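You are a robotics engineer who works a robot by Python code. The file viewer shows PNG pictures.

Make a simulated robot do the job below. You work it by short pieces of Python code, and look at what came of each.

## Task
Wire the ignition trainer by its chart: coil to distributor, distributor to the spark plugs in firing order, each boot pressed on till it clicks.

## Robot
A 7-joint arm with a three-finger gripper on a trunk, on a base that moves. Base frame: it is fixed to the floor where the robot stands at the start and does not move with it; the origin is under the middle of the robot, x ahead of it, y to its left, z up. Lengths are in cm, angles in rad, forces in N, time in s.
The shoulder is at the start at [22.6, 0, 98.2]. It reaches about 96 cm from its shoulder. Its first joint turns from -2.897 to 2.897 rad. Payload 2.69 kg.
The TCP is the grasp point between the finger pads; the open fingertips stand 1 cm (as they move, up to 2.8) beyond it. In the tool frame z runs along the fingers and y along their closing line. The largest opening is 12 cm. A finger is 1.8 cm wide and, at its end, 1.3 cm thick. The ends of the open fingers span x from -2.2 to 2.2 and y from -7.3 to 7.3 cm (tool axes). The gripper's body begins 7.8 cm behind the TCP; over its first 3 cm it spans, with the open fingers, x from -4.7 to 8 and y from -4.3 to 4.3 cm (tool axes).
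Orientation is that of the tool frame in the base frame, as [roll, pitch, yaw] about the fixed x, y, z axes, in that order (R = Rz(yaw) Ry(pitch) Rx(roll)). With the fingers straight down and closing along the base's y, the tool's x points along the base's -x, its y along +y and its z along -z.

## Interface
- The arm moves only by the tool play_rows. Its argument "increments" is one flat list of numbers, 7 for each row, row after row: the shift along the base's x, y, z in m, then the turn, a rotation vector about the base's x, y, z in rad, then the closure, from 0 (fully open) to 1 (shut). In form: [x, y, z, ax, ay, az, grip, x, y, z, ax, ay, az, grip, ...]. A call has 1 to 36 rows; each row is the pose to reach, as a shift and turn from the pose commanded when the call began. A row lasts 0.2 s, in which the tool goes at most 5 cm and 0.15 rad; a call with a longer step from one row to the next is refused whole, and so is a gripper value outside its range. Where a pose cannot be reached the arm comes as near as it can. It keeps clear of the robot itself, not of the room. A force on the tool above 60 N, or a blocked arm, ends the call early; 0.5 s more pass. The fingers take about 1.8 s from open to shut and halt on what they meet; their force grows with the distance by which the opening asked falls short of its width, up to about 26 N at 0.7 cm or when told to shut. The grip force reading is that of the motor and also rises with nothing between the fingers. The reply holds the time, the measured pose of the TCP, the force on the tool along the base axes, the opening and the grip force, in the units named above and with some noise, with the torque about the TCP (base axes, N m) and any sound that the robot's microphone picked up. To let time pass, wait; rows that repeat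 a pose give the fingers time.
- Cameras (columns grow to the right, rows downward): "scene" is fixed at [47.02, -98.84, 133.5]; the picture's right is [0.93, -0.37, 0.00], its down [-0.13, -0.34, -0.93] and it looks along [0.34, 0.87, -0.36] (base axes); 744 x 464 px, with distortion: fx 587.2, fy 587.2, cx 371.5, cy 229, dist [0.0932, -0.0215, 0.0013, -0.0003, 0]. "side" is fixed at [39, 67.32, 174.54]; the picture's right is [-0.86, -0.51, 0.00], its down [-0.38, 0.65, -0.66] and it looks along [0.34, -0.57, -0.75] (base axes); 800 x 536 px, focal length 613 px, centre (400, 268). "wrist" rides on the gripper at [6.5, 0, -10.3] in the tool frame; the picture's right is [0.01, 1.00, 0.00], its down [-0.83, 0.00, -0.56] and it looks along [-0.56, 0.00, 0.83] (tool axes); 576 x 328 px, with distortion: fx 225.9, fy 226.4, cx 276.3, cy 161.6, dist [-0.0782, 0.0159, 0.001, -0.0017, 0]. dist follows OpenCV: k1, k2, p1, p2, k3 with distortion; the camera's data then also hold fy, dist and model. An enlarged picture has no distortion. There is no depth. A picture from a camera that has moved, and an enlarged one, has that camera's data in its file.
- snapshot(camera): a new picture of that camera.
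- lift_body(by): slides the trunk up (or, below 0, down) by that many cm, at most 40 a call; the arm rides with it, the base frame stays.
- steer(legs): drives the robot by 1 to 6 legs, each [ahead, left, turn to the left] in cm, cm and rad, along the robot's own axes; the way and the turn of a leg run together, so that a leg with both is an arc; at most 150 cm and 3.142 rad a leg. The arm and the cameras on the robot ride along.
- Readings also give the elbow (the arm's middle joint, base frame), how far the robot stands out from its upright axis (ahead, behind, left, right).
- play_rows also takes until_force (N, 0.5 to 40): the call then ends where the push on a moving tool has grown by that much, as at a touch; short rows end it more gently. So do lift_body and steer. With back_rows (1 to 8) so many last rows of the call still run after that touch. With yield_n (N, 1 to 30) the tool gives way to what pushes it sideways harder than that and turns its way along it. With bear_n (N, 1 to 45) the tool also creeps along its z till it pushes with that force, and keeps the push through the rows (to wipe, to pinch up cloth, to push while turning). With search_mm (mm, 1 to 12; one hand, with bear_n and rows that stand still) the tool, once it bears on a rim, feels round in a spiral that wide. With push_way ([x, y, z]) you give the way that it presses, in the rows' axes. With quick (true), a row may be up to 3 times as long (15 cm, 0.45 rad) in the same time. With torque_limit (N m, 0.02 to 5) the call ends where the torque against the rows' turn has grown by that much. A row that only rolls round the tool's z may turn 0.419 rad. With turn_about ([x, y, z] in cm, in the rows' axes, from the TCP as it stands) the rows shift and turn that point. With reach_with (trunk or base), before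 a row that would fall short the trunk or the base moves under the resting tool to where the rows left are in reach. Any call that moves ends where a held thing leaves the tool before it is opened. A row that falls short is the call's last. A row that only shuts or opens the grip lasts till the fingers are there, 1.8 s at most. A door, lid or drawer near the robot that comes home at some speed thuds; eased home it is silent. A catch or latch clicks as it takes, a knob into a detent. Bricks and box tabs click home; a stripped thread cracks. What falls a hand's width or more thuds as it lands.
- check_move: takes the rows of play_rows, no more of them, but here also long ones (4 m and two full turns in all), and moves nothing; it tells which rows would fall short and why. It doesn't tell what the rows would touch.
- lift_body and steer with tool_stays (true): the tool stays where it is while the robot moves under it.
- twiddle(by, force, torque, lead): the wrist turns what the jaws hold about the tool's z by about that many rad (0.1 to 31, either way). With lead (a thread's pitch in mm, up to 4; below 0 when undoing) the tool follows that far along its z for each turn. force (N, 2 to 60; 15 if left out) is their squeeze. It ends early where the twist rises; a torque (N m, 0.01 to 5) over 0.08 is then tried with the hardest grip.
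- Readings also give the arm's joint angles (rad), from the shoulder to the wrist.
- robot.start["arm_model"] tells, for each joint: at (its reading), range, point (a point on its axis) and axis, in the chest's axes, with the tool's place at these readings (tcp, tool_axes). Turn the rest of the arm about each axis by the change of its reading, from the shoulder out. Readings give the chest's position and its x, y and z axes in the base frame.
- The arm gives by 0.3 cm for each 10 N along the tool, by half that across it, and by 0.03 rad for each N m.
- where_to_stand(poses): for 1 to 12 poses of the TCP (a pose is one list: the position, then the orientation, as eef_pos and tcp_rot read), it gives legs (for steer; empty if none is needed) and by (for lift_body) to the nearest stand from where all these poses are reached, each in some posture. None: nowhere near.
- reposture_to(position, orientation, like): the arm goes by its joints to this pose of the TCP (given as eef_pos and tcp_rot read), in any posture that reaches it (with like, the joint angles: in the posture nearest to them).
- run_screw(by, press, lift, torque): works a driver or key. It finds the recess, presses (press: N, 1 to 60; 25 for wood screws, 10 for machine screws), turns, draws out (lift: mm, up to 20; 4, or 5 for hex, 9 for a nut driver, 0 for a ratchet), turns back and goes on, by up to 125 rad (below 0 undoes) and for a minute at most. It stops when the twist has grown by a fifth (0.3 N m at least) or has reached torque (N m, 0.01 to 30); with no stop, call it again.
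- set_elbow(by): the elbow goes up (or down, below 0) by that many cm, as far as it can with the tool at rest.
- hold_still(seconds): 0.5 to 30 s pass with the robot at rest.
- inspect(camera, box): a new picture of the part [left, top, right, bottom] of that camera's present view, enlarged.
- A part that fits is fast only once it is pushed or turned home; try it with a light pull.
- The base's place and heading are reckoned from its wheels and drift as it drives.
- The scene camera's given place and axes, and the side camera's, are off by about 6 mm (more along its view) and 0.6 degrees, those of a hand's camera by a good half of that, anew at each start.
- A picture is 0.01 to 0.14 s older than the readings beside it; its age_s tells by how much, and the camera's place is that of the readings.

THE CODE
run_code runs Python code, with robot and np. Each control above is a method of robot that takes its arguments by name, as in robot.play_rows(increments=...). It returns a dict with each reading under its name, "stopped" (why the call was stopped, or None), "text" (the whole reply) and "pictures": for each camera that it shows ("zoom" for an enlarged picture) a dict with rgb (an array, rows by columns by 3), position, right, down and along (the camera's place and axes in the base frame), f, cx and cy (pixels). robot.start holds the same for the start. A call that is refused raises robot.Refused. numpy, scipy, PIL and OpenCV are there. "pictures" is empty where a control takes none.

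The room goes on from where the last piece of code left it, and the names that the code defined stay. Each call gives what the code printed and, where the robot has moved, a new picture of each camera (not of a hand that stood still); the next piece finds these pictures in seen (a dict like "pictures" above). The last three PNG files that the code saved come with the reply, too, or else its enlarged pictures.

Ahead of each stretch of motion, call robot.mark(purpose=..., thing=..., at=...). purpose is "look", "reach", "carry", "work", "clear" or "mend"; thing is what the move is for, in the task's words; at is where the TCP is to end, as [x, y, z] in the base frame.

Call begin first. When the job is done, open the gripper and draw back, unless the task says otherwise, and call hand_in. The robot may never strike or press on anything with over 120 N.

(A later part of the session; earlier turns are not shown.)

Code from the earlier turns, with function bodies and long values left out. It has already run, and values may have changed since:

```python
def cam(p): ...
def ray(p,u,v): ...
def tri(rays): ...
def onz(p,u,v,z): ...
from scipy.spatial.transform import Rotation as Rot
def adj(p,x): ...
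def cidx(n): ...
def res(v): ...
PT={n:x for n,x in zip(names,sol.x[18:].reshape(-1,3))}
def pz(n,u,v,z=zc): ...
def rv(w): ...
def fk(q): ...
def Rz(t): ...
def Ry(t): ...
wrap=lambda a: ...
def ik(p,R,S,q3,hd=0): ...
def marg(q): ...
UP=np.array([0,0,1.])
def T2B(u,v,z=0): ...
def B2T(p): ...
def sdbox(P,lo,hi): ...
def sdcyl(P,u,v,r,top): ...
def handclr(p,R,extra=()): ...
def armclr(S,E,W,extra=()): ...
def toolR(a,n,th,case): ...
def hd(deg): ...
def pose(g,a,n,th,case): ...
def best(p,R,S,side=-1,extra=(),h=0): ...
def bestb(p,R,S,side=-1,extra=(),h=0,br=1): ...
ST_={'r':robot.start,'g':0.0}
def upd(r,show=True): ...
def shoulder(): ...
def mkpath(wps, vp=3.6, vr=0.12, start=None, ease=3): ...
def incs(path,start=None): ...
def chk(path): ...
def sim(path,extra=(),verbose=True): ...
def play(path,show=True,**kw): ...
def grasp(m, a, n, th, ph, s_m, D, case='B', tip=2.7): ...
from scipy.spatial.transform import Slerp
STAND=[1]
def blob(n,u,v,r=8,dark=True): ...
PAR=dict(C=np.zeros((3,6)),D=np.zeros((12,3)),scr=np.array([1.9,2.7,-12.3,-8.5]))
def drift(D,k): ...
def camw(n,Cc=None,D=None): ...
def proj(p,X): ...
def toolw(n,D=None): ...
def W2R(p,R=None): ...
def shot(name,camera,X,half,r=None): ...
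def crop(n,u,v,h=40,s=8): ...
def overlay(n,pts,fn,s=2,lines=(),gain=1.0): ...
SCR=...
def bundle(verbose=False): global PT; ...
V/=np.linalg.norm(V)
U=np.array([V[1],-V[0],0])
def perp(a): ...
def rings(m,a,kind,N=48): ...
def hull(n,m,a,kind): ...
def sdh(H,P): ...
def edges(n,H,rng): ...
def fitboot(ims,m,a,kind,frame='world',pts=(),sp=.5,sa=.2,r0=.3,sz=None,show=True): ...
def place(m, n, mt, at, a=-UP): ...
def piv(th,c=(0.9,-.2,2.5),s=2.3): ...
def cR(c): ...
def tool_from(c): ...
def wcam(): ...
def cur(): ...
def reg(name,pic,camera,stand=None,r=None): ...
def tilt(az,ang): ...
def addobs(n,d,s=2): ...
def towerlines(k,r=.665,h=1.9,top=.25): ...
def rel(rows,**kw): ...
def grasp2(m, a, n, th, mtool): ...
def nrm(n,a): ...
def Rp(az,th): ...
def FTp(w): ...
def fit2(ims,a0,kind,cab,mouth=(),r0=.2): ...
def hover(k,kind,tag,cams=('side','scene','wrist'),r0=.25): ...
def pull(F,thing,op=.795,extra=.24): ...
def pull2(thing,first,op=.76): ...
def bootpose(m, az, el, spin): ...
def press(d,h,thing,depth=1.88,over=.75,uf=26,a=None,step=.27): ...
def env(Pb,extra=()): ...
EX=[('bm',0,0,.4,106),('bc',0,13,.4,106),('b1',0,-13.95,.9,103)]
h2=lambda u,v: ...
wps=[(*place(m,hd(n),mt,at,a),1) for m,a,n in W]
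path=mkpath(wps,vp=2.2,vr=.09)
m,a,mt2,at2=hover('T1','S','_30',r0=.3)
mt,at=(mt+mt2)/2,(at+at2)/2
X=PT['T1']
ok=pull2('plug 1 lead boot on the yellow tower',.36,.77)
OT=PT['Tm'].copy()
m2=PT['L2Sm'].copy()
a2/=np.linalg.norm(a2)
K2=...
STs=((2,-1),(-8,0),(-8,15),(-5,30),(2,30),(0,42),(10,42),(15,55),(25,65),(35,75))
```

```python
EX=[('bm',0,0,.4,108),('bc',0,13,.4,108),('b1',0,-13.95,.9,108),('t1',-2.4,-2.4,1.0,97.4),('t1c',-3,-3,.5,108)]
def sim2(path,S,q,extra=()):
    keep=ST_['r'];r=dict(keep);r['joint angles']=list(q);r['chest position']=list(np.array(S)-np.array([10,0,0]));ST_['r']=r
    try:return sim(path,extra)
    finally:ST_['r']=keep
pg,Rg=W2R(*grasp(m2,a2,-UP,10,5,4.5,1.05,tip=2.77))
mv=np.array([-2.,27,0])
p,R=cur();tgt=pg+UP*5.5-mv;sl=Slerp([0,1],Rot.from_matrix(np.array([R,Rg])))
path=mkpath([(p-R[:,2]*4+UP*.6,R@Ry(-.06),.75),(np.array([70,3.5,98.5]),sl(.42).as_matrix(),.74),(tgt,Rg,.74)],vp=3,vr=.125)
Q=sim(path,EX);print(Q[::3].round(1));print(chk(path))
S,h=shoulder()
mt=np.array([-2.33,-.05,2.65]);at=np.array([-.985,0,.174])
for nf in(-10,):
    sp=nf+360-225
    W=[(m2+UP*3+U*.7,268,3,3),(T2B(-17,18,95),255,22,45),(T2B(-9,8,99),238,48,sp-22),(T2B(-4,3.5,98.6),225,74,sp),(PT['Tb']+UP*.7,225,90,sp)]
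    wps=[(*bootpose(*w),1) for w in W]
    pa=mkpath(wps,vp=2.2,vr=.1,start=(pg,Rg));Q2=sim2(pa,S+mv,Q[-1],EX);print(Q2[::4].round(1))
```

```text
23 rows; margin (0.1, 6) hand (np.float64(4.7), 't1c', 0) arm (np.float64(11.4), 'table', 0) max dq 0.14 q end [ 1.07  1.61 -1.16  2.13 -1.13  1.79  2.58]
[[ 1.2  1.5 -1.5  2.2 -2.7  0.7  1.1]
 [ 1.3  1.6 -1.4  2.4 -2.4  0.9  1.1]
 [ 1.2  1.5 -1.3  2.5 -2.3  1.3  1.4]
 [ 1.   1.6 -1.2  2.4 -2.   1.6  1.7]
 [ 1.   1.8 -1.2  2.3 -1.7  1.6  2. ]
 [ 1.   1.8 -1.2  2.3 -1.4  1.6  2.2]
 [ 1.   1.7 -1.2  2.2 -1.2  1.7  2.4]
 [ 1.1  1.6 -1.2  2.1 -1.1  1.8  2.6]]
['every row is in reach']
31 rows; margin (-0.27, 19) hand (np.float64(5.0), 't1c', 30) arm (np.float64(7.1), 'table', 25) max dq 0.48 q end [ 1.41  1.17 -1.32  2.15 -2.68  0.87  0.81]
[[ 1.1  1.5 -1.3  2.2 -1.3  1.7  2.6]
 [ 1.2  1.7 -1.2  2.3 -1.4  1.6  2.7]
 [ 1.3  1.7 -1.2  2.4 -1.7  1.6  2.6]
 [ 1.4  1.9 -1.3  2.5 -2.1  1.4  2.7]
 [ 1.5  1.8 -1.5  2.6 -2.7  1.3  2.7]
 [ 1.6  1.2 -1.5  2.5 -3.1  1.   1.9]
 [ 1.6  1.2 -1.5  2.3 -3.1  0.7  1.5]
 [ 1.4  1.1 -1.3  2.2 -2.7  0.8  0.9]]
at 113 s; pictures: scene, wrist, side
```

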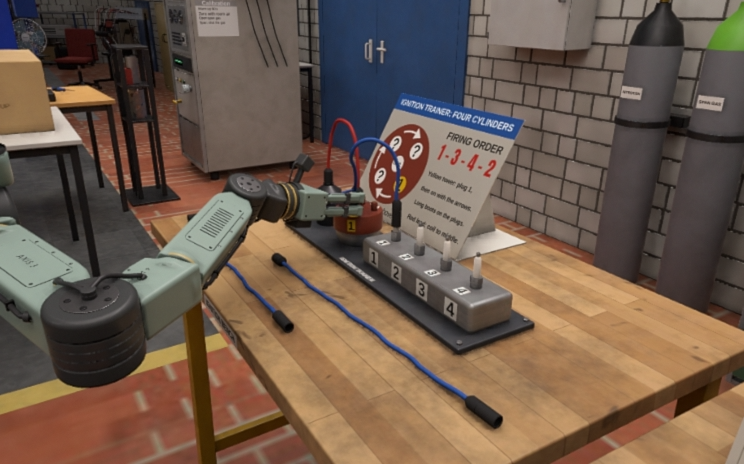

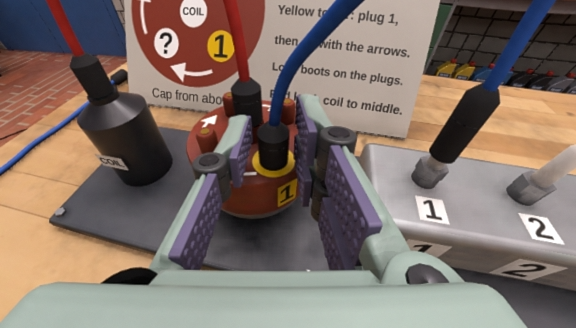

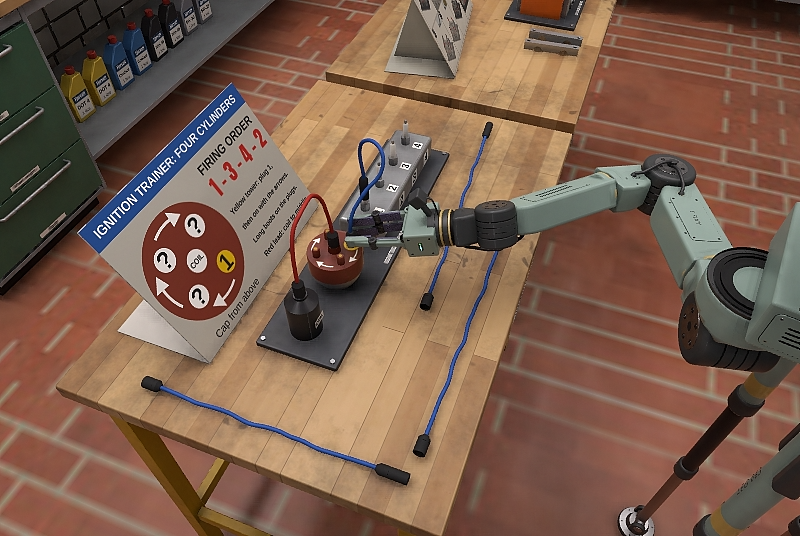

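```python
S,h=shoulder();CH=S-np.array([10,0,0])
p,R=cur();pb=p-R[:,2]*6+UP*3.5;Rb=rv(UP*.2)@R@Ry(-.1)
path=mkpath([(p-R[:,2]*3.5+UP*.6,R@Ry(-.03),.75),(pb,Rb,.74)],vp=2.6,vr=.1,ease=2)
Q=sim(path,EX);qa=Q[-1]
hov=pg+UP*7
for q3 in(-1.3,-1.5):
    qb=[q for q,E in ik(hov,Rg,S,q3,h) if q[5]<0][0];print(qb.round(2))
    for s in np.linspace(0,1,11):
        pp,RR,P,A=fk(qa+(qb-qa)*s);pp=pp+CH;print('  ',B2T(pp).round(0),RR[:,2].round(1),handclr(pp,RR,EX))
W=[(m2+UP*3+U*.7,268,3,3),(T2B(-16,19,95),255,22,42),(T2B(-8,8,99),238,48,sp-25),(T2B(-3.8,3.5,98.6),225,74,sp-3),(PT['Tb']+UP*.7,225,90,sp)]
wps=[(*bootpose(*w),1) for w in W]
pa=mkpath(wps,vp=2.2,vr=.1,start=(pg,Rg));Q2=sim2(pa,S,qb,EX);print(Q2[::4].round(1))
```

```text
6 rows; margin (0.16, 0) hand (np.float64(4.8), 't1c', 0) arm (np.float64(11.3), 'table', 0) max dq 0.18 q end [ 1.4   1.81 -1.46  2.26 -2.1   0.38  0.84]
[ 0.37  1.81 -1.3   1.91  2.   -1.58 -0.12]
   [-10.  -4. 102.] [ 0.8  0.5 -0.3] (np.float64(8.8), 't1c')
   [-11.   4. 106.] [ 0.6  0.7 -0.2] (np.float64(7.3), 't1c')
   [-11.  10. 111.] [ 0.5  0.8 -0. ] (np.float64(10.1), 't1c')
   [-10.  13. 117.] [0.5 0.8 0.2] (np.float64(11.2), 'bc')
   [ -7.  13. 120.] [0.6 0.7 0.3] (np.float64(10.3), 'bc')
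   [ -3.  13. 120.] [0.8 0.6 0.2] (np.float64(8.1), 'bc')
   [ -1.  14. 116.] [0.9 0.5 0. ] (np.float64(4.5), 'bc')
   [ -1.  17. 109.] [ 0.8  0.4 -0.3] (np.float64(4.7), 'bc')
   [ -6.  20. 102.] [ 0.7  0.4 -0.7] (np.float64(6.7), 'bc')
   [-15.  23.  97.] [ 0.3  0.3 -0.9] (np.float64(12.1), 'table')
   [-26.  25.  96.] [-0.1  0.2 -1. ] (np.float64(12.6), 'table')
[ 0.42  2.11 -1.5   1.91  2.24 -1.31 -0.28]
   [-10.  -4. 102.] [ 0.8  0.5 -0.3] (np.float64(8.8), 't1c')
   [-11.   4. 104.] [ 0.6  0.7 -0.3] (np.float64(7.2), 't1c')
   [-11.   9. 108.] [ 0.5  0.8 -0.1] (np.float64(9.2), 't1c')
   [ -9.  13. 112.] [0.5 0.8 0. ] (np.float64(9.8), 'bc')
   [ -6.  14. 115.] [0.6 0.8 0.1] (np.float64(7.6), 'bc')
   [ -3.  15. 115.] [0.7 0.7 0. ] (np.float64(5.3), 'bc')
   [ -1.  15. 111.] [ 0.8  0.5 -0.1] (np.float64(3.6), 'bc')
   [ -2.  17. 106.] [ 0.8  0.4 -0.4] (np.float64(3.7), 'bc')
   [ -7.  19. 100.] [ 0.6  0.4 -0.7] (np.float64(7.2), 'bc')
   [-15.  22.  96.] [ 0.3  0.3 -0.9] (np.float64(11.6), 'table')
   [-26.  25.  96.] [-0.1  0.2 -1. ] (np.float64(12.6), 'table')
30 rows; margin (0.01, 15) hand (np.float64(5.0), 't1c', 29) arm (np.float64(9.2), 'table', 22) max dq 0.17 q end [ 0.76  2.07 -1.8   2.26  0.35 -1.32 -1.12]
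[[ 0.4  2.  -1.6  2.   2.1 -1.2 -0.2]
 [ 0.4  2.1 -1.4  2.1  1.8 -1.4  0. ]
 [ 0.4  2.1 -1.4  2.1  1.5 -1.6  0.1]
 [ 0.4  2.1 -1.6  2.2  1.2 -1.8  0.1]
 [ 0.4  2.1 -1.7  2.3  0.7 -1.9 -0.1]
 [ 0.5  2.1 -1.9  2.4  0.4 -1.8 -0.3]
 [ 0.7  2.1 -1.9  2.3  0.2 -1.5 -0.7]
 [ 0.7  2.1 -1.9  2.3  0.4 -1.3 -1. ]]
at 113 s; pictures: none, as the robot has not moved
```

```python
def handpose(m,az,pitch,roll):
    # hand pointing at azimuth az, pitched down, rolled (+ = camera side to the right); returns the pose with the held mouth at m
    R=toolR(-UP,hd(az),pitch,'B');R=R@Rz(np.radians(roll));return W2R(np.array(m)-R@mt,R)
mv=np.array([-2.,28,0])
p,R=cur();tgt=pg+UP*5.5-mv;sl=Slerp([0,1],Rot.from_matrix(np.array([R,Rg])))
path=mkpath([(p-R[:,2]*4+UP*.6,R@Ry(-.06),.75),(np.array([70,3.5,98.5]),sl(.42).as_matrix(),.74),(tgt,Rg,.74)],vp=3,vr=.125)
Q=sim(path,EX)
wps=[(pg+UP*3+U*.7,Rg,1),(*handpose(T2B(-16,18,95),10,62,72),1),(*handpose(T2B(-8,8,99),2,36,42),1),(*handpose(T2B(-3.8,3.4,98.4),-5,17,12),1),(*place(PT['Tb']+UP*.7,hd(-7),mt,at),1)]
for w in wps:print(w[1][:,0].round(2))
pa=mkpath(wps,vp=2.2,vr=.1,start=(pg,Rg));Q2=sim2(pa,S+mv,Q[-1],EX);print(Q2[::4].round(1))
pa=mkpath([(wps[-1][0]-UP*2.6,wps[-1][1],1)],vp=.3,start=wps[-1][:2]);Q3=sim2(pa,S+mv,Q2[-1],EX)
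```

```text
23 rows; margin (0.1, 6) hand (np.float64(4.7), 't1c', 0) arm (np.float64(11.4), 'table', 0) max dq 0.14 q end [ 1.09  1.61 -1.16  2.13 -1.13  1.8   2.55]
[ 0.14 -0.97 -0.17]
[ 0.57 -0.81  0.15]
[ 0.56 -0.57  0.6 ]
[ 0.3  -0.18  0.94]
[0.17 0.01 0.98]
27 rows; margin (0.26, 0) hand (np.float64(4.7), 't1c', 26) arm (np.float64(10.3), 'table', 26) max dq 0.12 q end [ 1.47  1.26 -1.36  2.12 -2.6   0.73  0.81]
[[ 1.1  1.5 -1.3  2.2 -1.2  1.8  2.5]
 [ 1.1  1.7 -1.2  2.1 -1.2  1.7  2.3]
 [ 1.3  1.8 -1.2  2.1 -1.4  1.5  1.9]
 [ 1.4  1.7 -1.2  2.1 -1.5  1.2  1.6]
 [ 1.5  1.6 -1.2  2.1 -1.8  1.   1.3]
 [ 1.5  1.5 -1.3  2.1 -2.1  0.9  1. ]
 [ 1.5  1.3 -1.4  2.1 -2.5  0.7  0.9]]
12 rows; margin (0.24, 7) hand (np.float64(3.7), 'dist', 10) arm (np.float64(7.6), 'table', 10) max dq 0.01 q end [ 1.47  1.14 -1.36  2.12 -2.63  0.74  0.72]
at 113 s; pictures: none, as the robot has not moved
```

```python
robot.mark(purpose='reach',thing='lead for plug 3, short boot',at=[float(x) for x in pg])
c=chk(path);print(c)
r=play(path)
upd(robot.steer(legs=[[-2,28,0]]));STAND[0]=3;PAR['D'][3]=PAR['D'][2]
X=m2-a2*1.6
shot('side_32','side',X+UP*2,66);shot('wrist_32','wrist',X,110);shot('scene_32','scene',X+UP*2,62)
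pw,Rw=toolw('side_32');shot('side_32h','side',pw+Rw@np.array([0,0,-10]),66);shot('scene_32h','scene',pw+Rw@np.array([0,0,-10]),62)
def scrpred(n):
    pw,Rw=toolw(n);sc=PAR['scr'];c=camw(n);sy=np.sign((c['position']-pw)@Rw[:,1])
    return [((a,int(sy),b),pw+Rw@np.array([a*sc[0],sy*sc[1],sc[2+b]])) for a in(1,-1) for b in(0,1)]
overlay('wrist_32',[PT['L2Sm'],PT['L2Sc'],PT['L1Lc'],PT['L1Lm']],'a.png',lines=rings(m2,a2,'S'))
overlay('side_32h',[x for s,x in scrpred('side_32h')],'b.png',1);overlay('scene_32h',[x for s,x in scrpred('scene_32h')],'c.png',1)
```

```text
['every row is in reach']
{'clock': 117.5, 'stopped': None, 'eef_pos': [59.48, 0.35, 94.63], 'tcp_rot': [3.053, 0.176, -1.425], 'ft_force': [-0.1, 0.2, 0.7], 'moment': [0.01, -0.01, -0.01], 'width': 3.13, 'finger_force': 0.1, 'joint angles': [1.162, 1.766, -1.246, 2.138, -1.047, 1.651, 2.475], 'elbow': [41.27, -31.9, 110.67]}
  >> ["joints allow a turn about the tool's z of: [0.698, -5.585]"]
{'clock': 120.3, 'stopped': None, 'eef_pos': [57.63, 28.11, 94.7], 'tcp_rot': [3.052, 0.171, -1.421], 'ft_force': [-0.6, -0.1, -0.1], 'moment': [0.01, -0.01, -0.01], 'width': 3.13, 'finger_force': 0.0, 'joint angles': [1.162, 1.768, -1.244, 2.142, -1.047, 1.651, 2.475], 'elbow': [39.62, -4.06, 110.79]}
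at 120 s; pictures: scene, wrist, side, a.png, b.png, c.png
```

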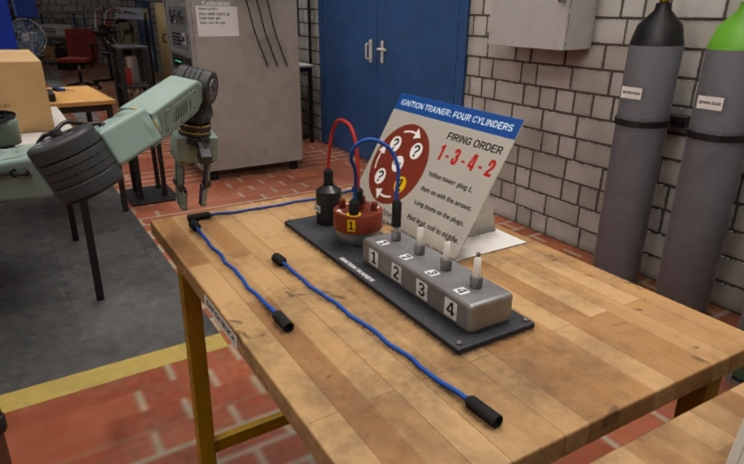

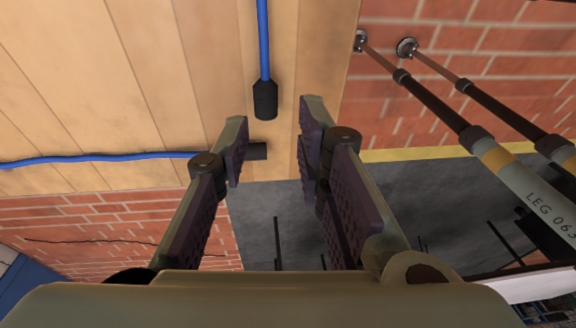

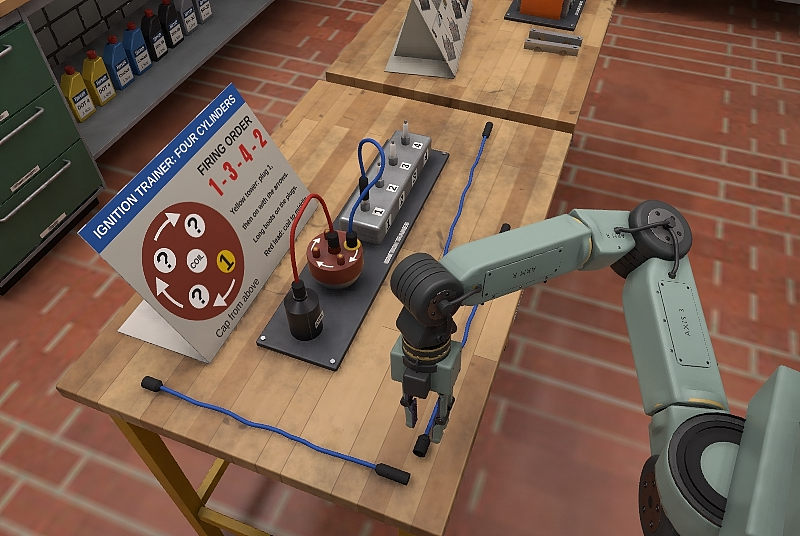

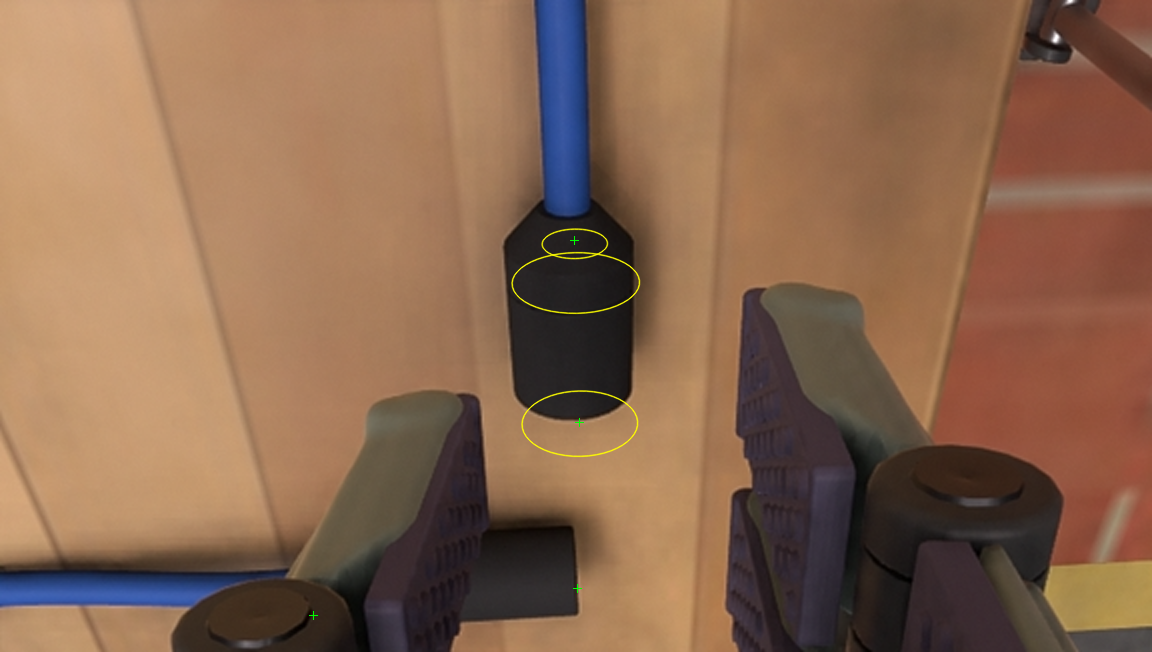

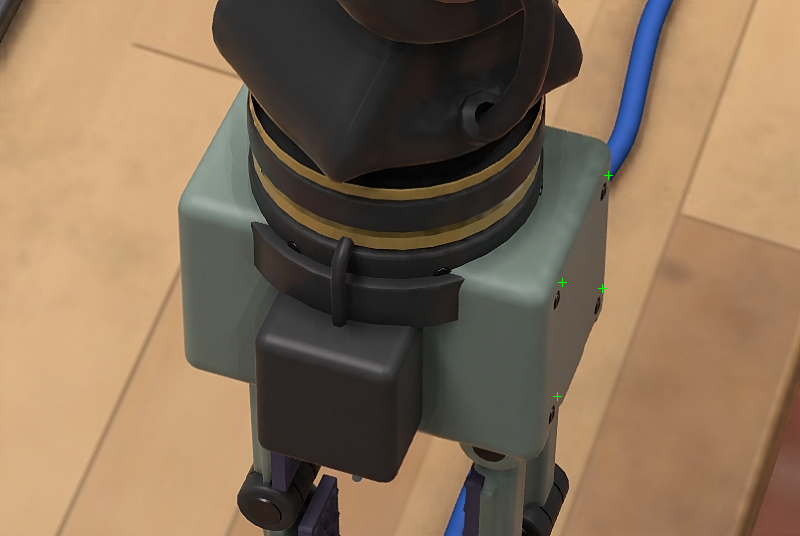

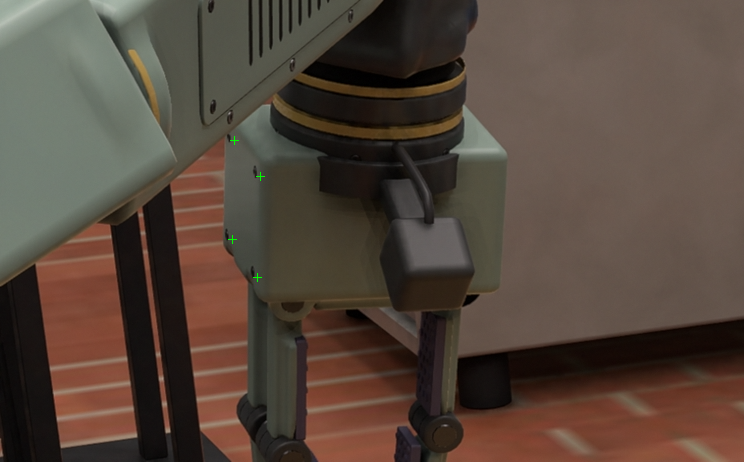

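```python
def addscr(n,uvs):
    for (s,x),uv in zip(scrpred(n),uvs):
        if uv is not None:SCR.append((n,s,*uv))
print([(s,proj(camw('side_32h'),x).round()) for s,x in scrpred('side_32h')]);print([(s,proj(camw('scene_32h'),x).round()) for s,x in scrpred('scene_32h')])
def addscr_near(n,uvs):
    P=scrpred(n);Q=np.array([proj(camw(n),x) for s,x in P]);uvs=np.array(uvs,float)
    for uv in uvs:
        SCR.append((n,P[np.linalg.norm(Q-uv,axis=1).argmin()][0],*uv))
addscr_near('side_32h',[(603,191),(598,305),(556.5,299),(552,414)]);addscr_near('scene_32h',[(255.5,171),(252.5,272),(227.5,234)])
addobs('wrist_32',dict(L2Sc=(567,207),L2Sm=(573,387)))
bundle()
m,a=fitboot(['side_32','wrist_32'],PT['L2Sm'],a2,'S',r0=.25);print(m-PT['L2Sm'])
m2=m.copy();m2[2]=87.03;a2=a*np.array([1,1,0]);a2/=np.linalg.norm(a2)
pg,Rg=W2R(*grasp(m2,a2,-UP,10,4,4.55,1.0,tip=2.77))
def pickflat(pg,Rg,g=.755,kind='S'):
    path=mkpath([(pg+UP*1.2,Rg,g),(pg,Rg,g)],vp=1.2,vr=.06,ease=2)
    r=play(path+[path[-1]]);p,R=cur();e=pg-p;print('err',e.round(2),R.T@e)
    if np.linalg.norm(e)<.4 and abs(r['ft_force'][2])<7:
        e[2]=np.clip(e[2],-.15,.05) if r['ft_force'][2]<1.5 else 0
        if r['ft_force'][2]>1.5:e*=.5
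        r=rel([(e,g),(e,.83),(e,1),(e,1),(e,1)])
    return r
r=pickflat(pg,Rg)
shot('side_33','side',X,66);shot('wrist_33','wrist',X,85)
pw,Rw=toolw('side_33')
mt,at=fitboot(['side_33','wrist_33'],Rw.T@(m2-pw),Rw.T@a2,'S','tool',r0=.25,sp=.15,sa=.05)
```

```text
[((1, 1, 0), array([608., 175.])), ((1, 1, 1), array([602., 288.])), ((-1, 1, 0), array([562., 282.])), ((-1, 1, 1), array([557., 396.]))]
[((1, 1, 0), array([260., 176.])), ((1, 1, 1), array([257., 277.])), ((-1, 1, 0), array([234., 140.])), ((-1, 1, 1), array([232., 239.]))]
cost 20.7 C [[0.325, 0.62, -0.109, -0.001, -0.008, -0.01], [-0.118, 0.132, 0.359, 0.002, -0.005, -0.004], [-0.175, 0.172, 0.019, -0.001, -0.006, 0.007]] D [[0.0, 0.0, 0.0], [0.107, -0.064, -0.003], [0.01, 0.035, -0.002], [-0.067, 0.531, -0.001]] scr [  1.7    4.25 -12.74  -9.15] {'F1': [2.18, 1.93, 2.69], 'F2': [0.39, 1.94, 2.7], 'F3': [-0.43, 1.93, 2.7], 'F4': [-2.18, 1.93, 2.7], 'Th1': [0.88, -1.94, 2.69], 'Th2': [-0.85, -1.96, 2.73]}
    wrist_t L3Lc [-0.3  0.8] [-0.06  0.15]
    side0 chartTL [0.5 1.2] [0.08 0.2 ]
    scene_p chartBR [-2.2  1.7] [-0.14  0.11]
    wrist_t L1Lm [-0.2  1.4] [-0.02  0.13]
{'coil': [85.54, 20.84, 98.23], 'T1': [85.68, 5.31, 95.97], 'Tm': [87.64, 8.07, 97.37], 'P1': [89.91, -5.71, 98.04], 'P4': [93.55, -27.98, 98.04], 'L2Sc': [57.65, 28.1, 87.0], 'R2c': [107.94, -43.19, 87.05]}
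   side_32 81 edge pts, rms cm 0.025
   wrist_32 81 edge pts, rms cm 0.018
  mouth [57.17 31.34 86.7 ] axis [-0.155  0.985 -0.07 ]
[ 0.03021593  0.03685826 -0.26353869]
{'clock': 122.0, 'stopped': None, 'eef_pos': [57.9, 28.13, 89.1], 'tcp_rot': [3.069, 0.172, -1.424], 'ft_force': [0.5, -0.3, 0.9], 'moment': [0.0, 0.0, -0.01], 'width': 2.91, 'finger_force': 0.0, 'joint angles': [1.18, 1.709, -1.36, 2.199, -1.169, 1.566, 2.473], 'elbow': [39.4, -4.9, 108.32]}
  >> ["joints allow a turn about the tool's z of: [0.698, -5.585]"]
err [-0.03 -0.3  -0.1 ] [0.31112948 0.06605111 0.05485868]
{'clock': 123.5, 'stopped': None, 'eef_pos': [57.67, 27.64, 89.11], 'tcp_rot': [3.069, 0.174, -1.424], 'ft_force': [-0.1, 0.9, 0.7], 'moment': [-0.01, 0.02, 0.01], 'width': 1.95, 'finger_force': 26.0, 'joint angles': [1.19, 1.705, -1.361, 2.203, -1.173, 1.566, 2.466], 'elbow': [38.95, -5.0, 108.5]}
  >> ['mean force: [-0.07, 0.06, 0.05]', "joints allow a turn about the tool's z of: [0.698, -5.585]"]
   side_33 46 edge pts, rms cm 0.03
   wrist_33 45 edge pts, rms cm 0.02
  mouth [-2.64 -0.04  2.58] axis [-0.989 -0.013  0.146]
at 124 s; pictures: scene, wrist, side, fit.png
```

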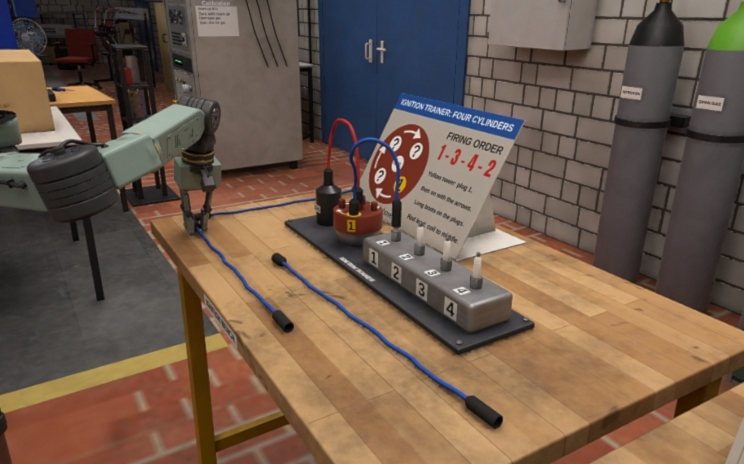

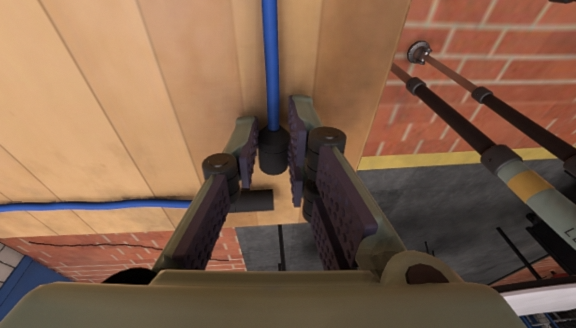

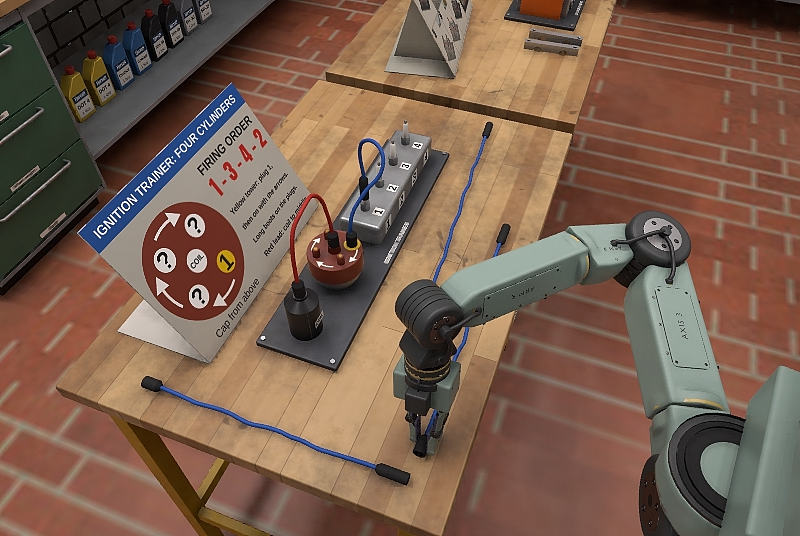

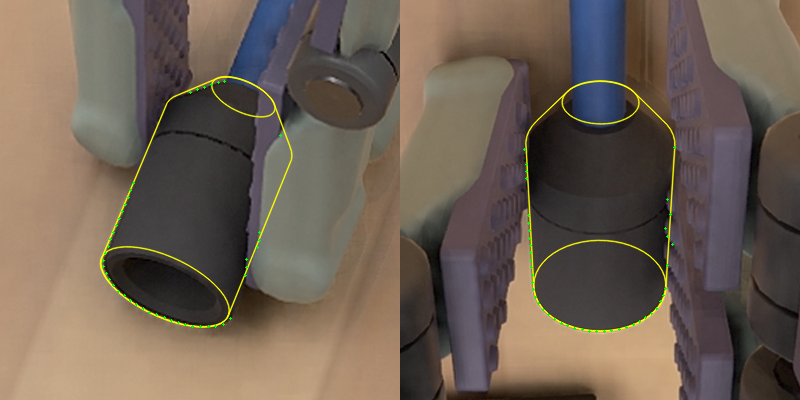

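```python
OT=PT['Tm'].copy();OT[2]=0
p,R=cur()
wps=[(p+UP*3+U*.7,R,1),(*handpose(T2B(-15.5,19.5,96),10,60,68),1),(*handpose(T2B(-7.5,9,100),2,33,36),1),(*handpose(T2B(-3.8,3.5,98.4),-5,15,9),1),(*place(PT['Tb']+UP*.8,hd(-7),mt,at),1)]
path=mkpath(wps,vp=2.2,vr=.1);Q=sim(path,EX);print(Q[::4].round(1));c=chk(path);print(c)
if c[0].startswith('every'):
    robot.mark(purpose='carry',thing='plug 3 lead to the second tower',at=[float(x) for x in wps[-1][0]])
    r=play(path+[path[-1]]*2);m,a,mt2,at2=hover('Tb','S','_34',r0=.3)
```

```text
28 rows; margin (0.24, 27) hand (np.float64(4.6), 't1c', 26) arm (np.float64(9.9), 'table', 27) max dq 0.12 q end [ 1.48  1.24 -1.36  2.12 -2.62  0.72  0.8 ]
[[ 1.2  1.7 -1.4  2.2 -1.2  1.6  2.5]
 [ 1.1  1.7 -1.2  2.1 -1.2  1.7  2.3]
 [ 1.3  1.8 -1.2  2.1 -1.3  1.5  2. ]
 [ 1.4  1.8 -1.2  2.1 -1.5  1.2  1.7]
 [ 1.5  1.7 -1.2  2.1 -1.7  1.   1.3]
 [ 1.5  1.5 -1.3  2.1 -2.   0.9  1.1]
 [ 1.5  1.4 -1.4  2.1 -2.5  0.7  0.9]]
['every row is in reach']
{'clock': 129.6, 'stopped': None, 'eef_pos': [82.9, 9.33, 99.91], 'tcp_rot': [3.083, -1.424, 0.108], 'ft_force': [-0.1, 0.1, -1.7], 'moment': [0.05, -0.02, 0.04], 'width': 1.95, 'finger_force': 26.0, 'joint angles': [1.482, 1.23, -1.354, 2.121, -2.606, 0.716, 0.78], 'elbow': [29.18, -7.27, 91.51]}
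  >> ['mean force: [0.09, -0.11, -0.48]', "joints allow a turn about the tool's z of: [3.142, -4.363]"]
   side_34 1 edge pts, rms cm 0.011
   scene_34 18 edge pts, rms cm 0.017
   wrist_34 50 edge pts, rms cm 0.024
  mouth [84.95 10.21 96.68] axis [ 0.034  0.017 -0.999]
off [0.05 0.17 0.7 ] tool [-2.74 -0.08  2.69] [-0.983 -0.023  0.181]
at 133 s; pictures: scene, wrist, side, fit.png, a.png
```

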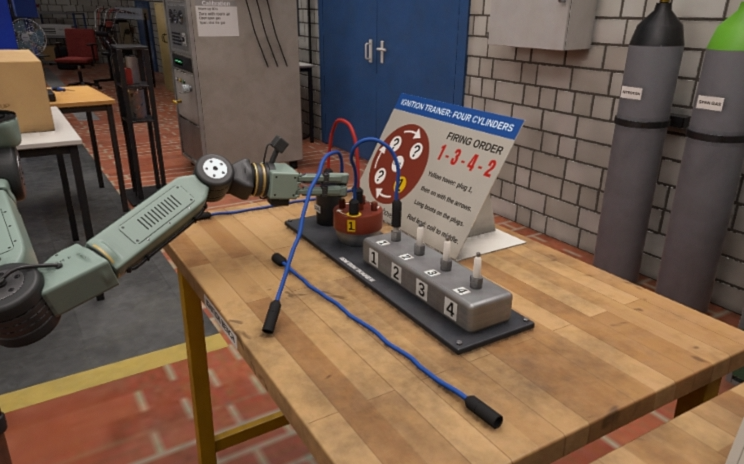

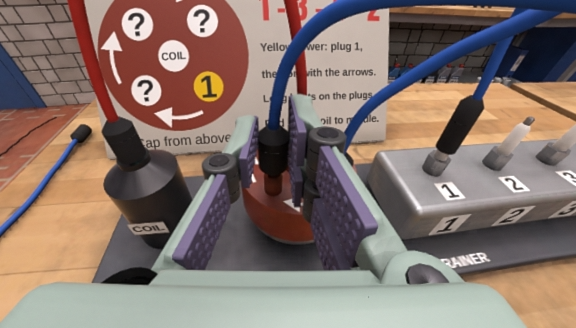

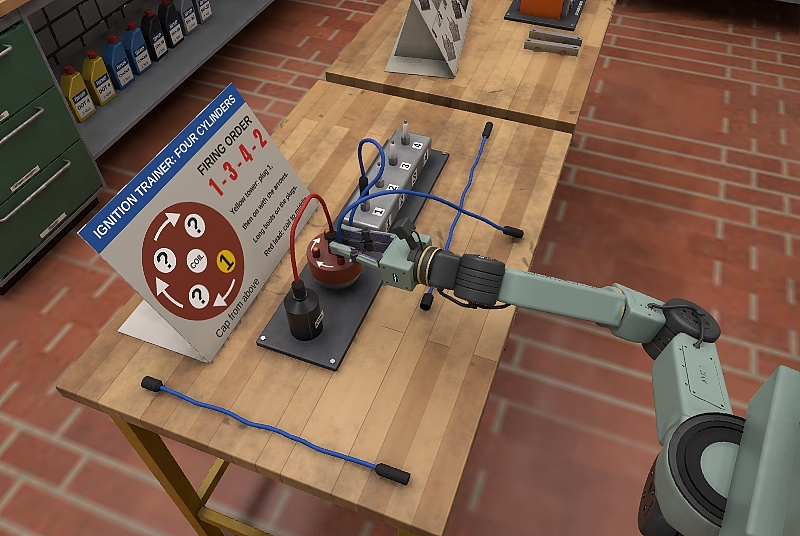

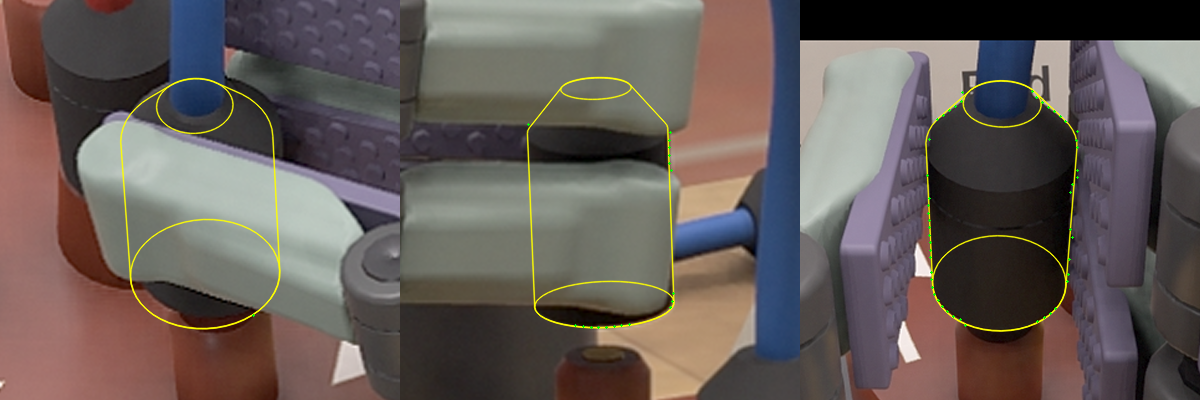

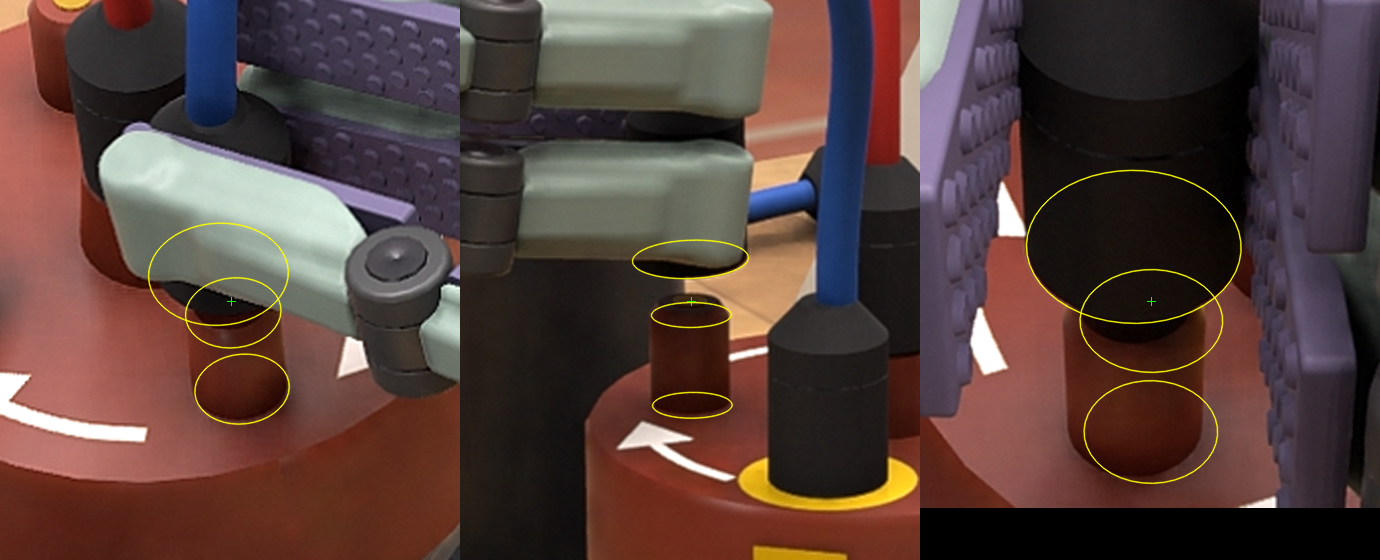

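```python
r=press([.05,0,0],.75,'press the plug 3 lead boot on the second tower',depth=1.87,over=1.2,uf=18,step=.25)
if 'snap' in r['text']:
    ok=pull2('plug 3 lead boot on the second tower',.38,.775);print(ok)
X=T2B(-29,-17,88);shot('scene_35','scene',X,62);shot('side_35','side',X,66)
```

```text
{'clock': 142.1, 'stopped': "stopped in row 17: the force on the tool changed by as much as was asked; the commanded pose now lies on the row's line, as far along as the tool got", 'eef_pos': [82.78, 9.44, 97.21], 'tcp_rot': [3.042, -1.433, 0.158], 'ft_force': [-0.6, -0.1, 1.6], 'moment': [0.04, -0.02, 0.01], 'width': 1.95, 'finger_force': 25.9, 'joint angles': [1.497, 1.171, -1.395, 2.117, -2.662, 0.679, 0.756], 'elbow': [28.32, -6.26, 89.06]}
  >> ["joints allow a turn about the tool's z of: [3.142, -4.189]", 'heard: snap', "stopped in row 17: the force on the tool changed by as much as was asked; the commanded pose now lies on the row's line, as far along as the tool got"]
sank 2.7 of 2.62
{'clock': 143.0, 'stopped': None, 'eef_pos': [82.81, 9.45, 97.24], 'tcp_rot': [3.088, -1.421, 0.103], 'ft_force': [-1.1, 2.2, -4.8], 'moment': [0.03, 0.07, 0.07], 'width': 1.95, 'finger_force': 25.7, 'joint angles': [1.494, 1.176, -1.388, 2.121, -2.653, 0.702, 0.763], 'elbow': [28.38, -6.6, 89.1]}
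  >> ['mean force: [-1.24, 0.8, -4.16]', "joints allow a turn about the tool's z of: [3.142, -4.189]"]
{'clock': 143.9, 'stopped': None, 'eef_pos': [82.84, 9.21, 97.49], 'tcp_rot': [3.053, -1.431, 0.135], 'ft_force': [0.9, -0.4, -0.1], 'moment': [0.04, 0.01, -0.01], 'width': 2.71, 'finger_force': 0.1, 'joint angles': [1.494, 1.171, -1.389, 2.115, -2.662, 0.691, 0.757], 'elbow': [28.57, -6.6, 89.47]}
  >> ['mean force: [0.27, 0.0, 0.19]', "joints allow a turn about the tool's z of: [3.142, -4.189]"]
True
at 144 s; pictures: scene, wrist, side, 456_zoom.png, 459_zoom.png
```

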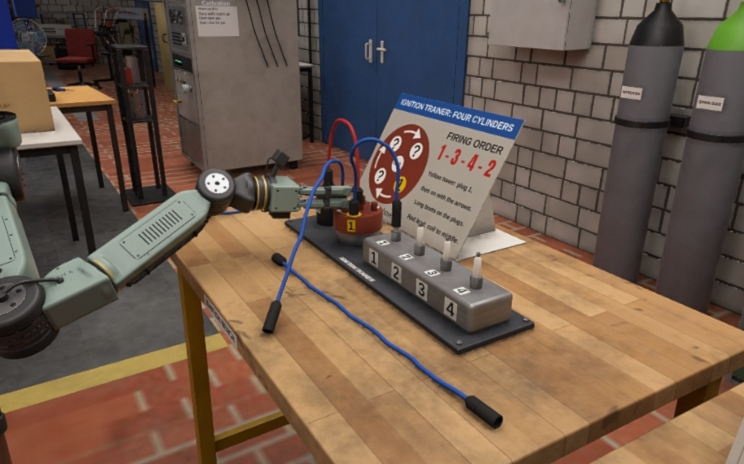

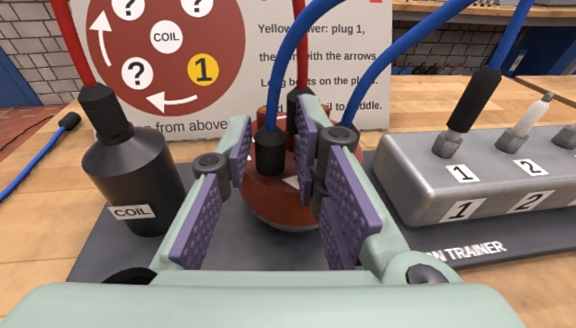

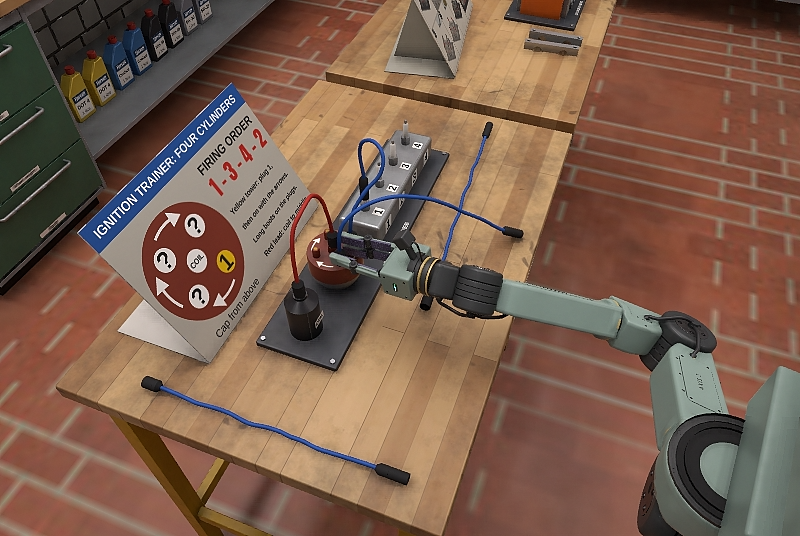

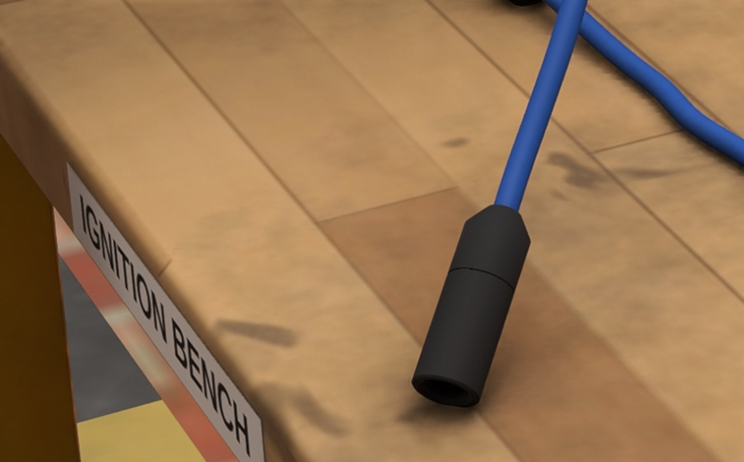

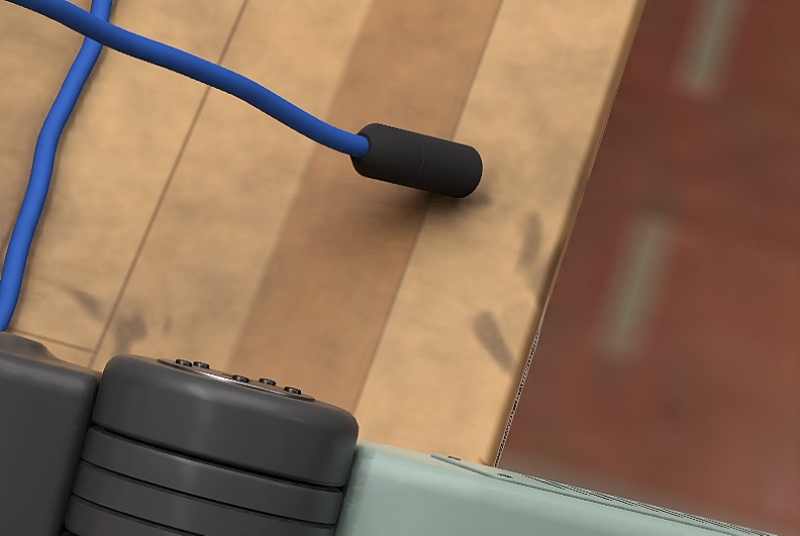

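```python
mF,aF=fit2(['scene_35','side_35'],np.array([-.6,-.55,-.58]),'L',{'scene_35':(507,206),'side_35':(361,147)},{'scene_35':(446,390)},r0=.2)
print('pitch',np.degrees(np.arcsin(-aF[2])),'az',np.degrees(np.arctan2(aF@V,aF@U)))
EX=[('bm',0,0,.4,108),('bc',0,13,.4,108),('b1',0,-13.95,.9,108),('t1',-2.4,-2.4,1.0,97.4),('t1c',-3,-3,.5,108),('tb',-2.4,2.4,1,100)]
def cablepts(nA,A,nB,B):
    out=[]
    B=np.array(B,float);Bs=np.concatenate([np.linspace(B[i],B[i+1],30) for i in range(len(B)-1)]);cb=camw(nB);RB=[ray(cb,*uv) for uv in Bs]
    for uv in A:
        ra=ray(camw(nA),*uv);c=[tri([ra,rb]) for rb in RB];i=np.argmin([x[1][0] for x in c]);out.append(np.r_[B2T(c[i][0]),c[i][1][0]])
    return np.array(out).round(1)
for c in('scene','side'):reg(c+'_35f',seen[c],c)
print(cablepts('side_35f',[(345,215),(365,199),(400,196),(440,203),(480,218)],'scene_35f',[(340,175),(333,160),(322,172),(308,195),(298,235),(285,275),(277,300)]))
nF=nrm(-UP,aF)
pg,Rg=grasp2(mF,aF,nF,28,(-2.3,0,3.3));print(B2T(pg+FTp(3.0)@Rg.T).round(1),Rg[:,2])
mv=np.array([6.,-25,0]);hov=pg-Rg[:,2]*5.5;tgt=hov-mv
p,R=cur();sl=Slerp([0,1],Rot.from_matrix(np.array([R,Rg])))
path=mkpath([(p-R[:,2]*4+UP*.8,R@Ry(-.08),.75),(np.array([69,10.5,99.5]),sl(.5).as_matrix(),.73),(tgt,Rg,.72)],vp=3,vr=.125)
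Q=sim(path,EX);print(Q[::3].round(1),tgt);print(chk(path))
S,h=shoulder();pa=mkpath([(pg,Rg,.75)],start=(hov,Rg),vp=1);Q2=sim2(pa,S+mv,Q[-1],EX)
```

```text
scene_35 86 edge pts, rms cm 0.011
   side_35 63 edge pts, rms cm 0.033
  mouth [ 62.31 -19.9   86.58] axis [-0.484 -0.675 -0.557]
  T [-29.57 -23.43  86.58] tool [-14.    28.62 -20.08] [-0.631  0.646 -0.43 ]
pitch 33.842645764258464 az -135.07238001969586
[[ -4.1   1.6 105.    0.7]
 [ -6.1  -2.1 106.    0.6]
 [-10.4  -6.  105.3   0. ]
 [-16.2 -10.4 101.8   0. ]
 [-22.4 -16.7  94.7   0. ]]
[[-28.5 -25.   87.1]
 [-27.6 -26.   87.1]
 [-25.4 -21.9  87.6]
 [-24.5 -22.9  87.6]
 [-29.7 -22.   87.3]
 [-30.6 -21.1  87.3]
 [-28.4 -20.7  87.5]
 [-29.3 -19.8  87.5]] [ 0.05920715  0.08280758 -0.99480522]
17 rows; margin (0.21, 0) hand (np.float64(4.2), 'dist', 0) arm (np.float64(8.1), 'table', 0) max dq 0.22 q end [ 1.66  1.77 -1.24  2.04 -1.19  1.68 -0.49]
[[ 1.5  1.2 -1.4  2.1 -2.7  0.7  0.8]
 [ 1.7  1.4 -1.4  2.3 -2.3  0.7  0.7]
 [ 1.7  1.6 -1.3  2.2 -1.7  0.9  0.2]
 [ 1.7  1.7 -1.2  2.1 -1.4  1.2 -0.1]
 [ 1.7  1.7 -1.2  2.1 -1.2  1.5 -0.3]
 [ 1.7  1.8 -1.2  2.  -1.2  1.7 -0.5]] [57.21160152  5.67739506 95.57037657]
['every row is in reach']
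9 rows; margin (0.29, 3) hand (np.float64(6.8), 'table', 8) arm (np.float64(21.3), 'table', 8) max dq 0.07 q end [ 1.63  1.61 -1.29  2.1  -1.35  1.7  -0.44]
at 144 s; pictures: scene, wrist, side, fit.png
```

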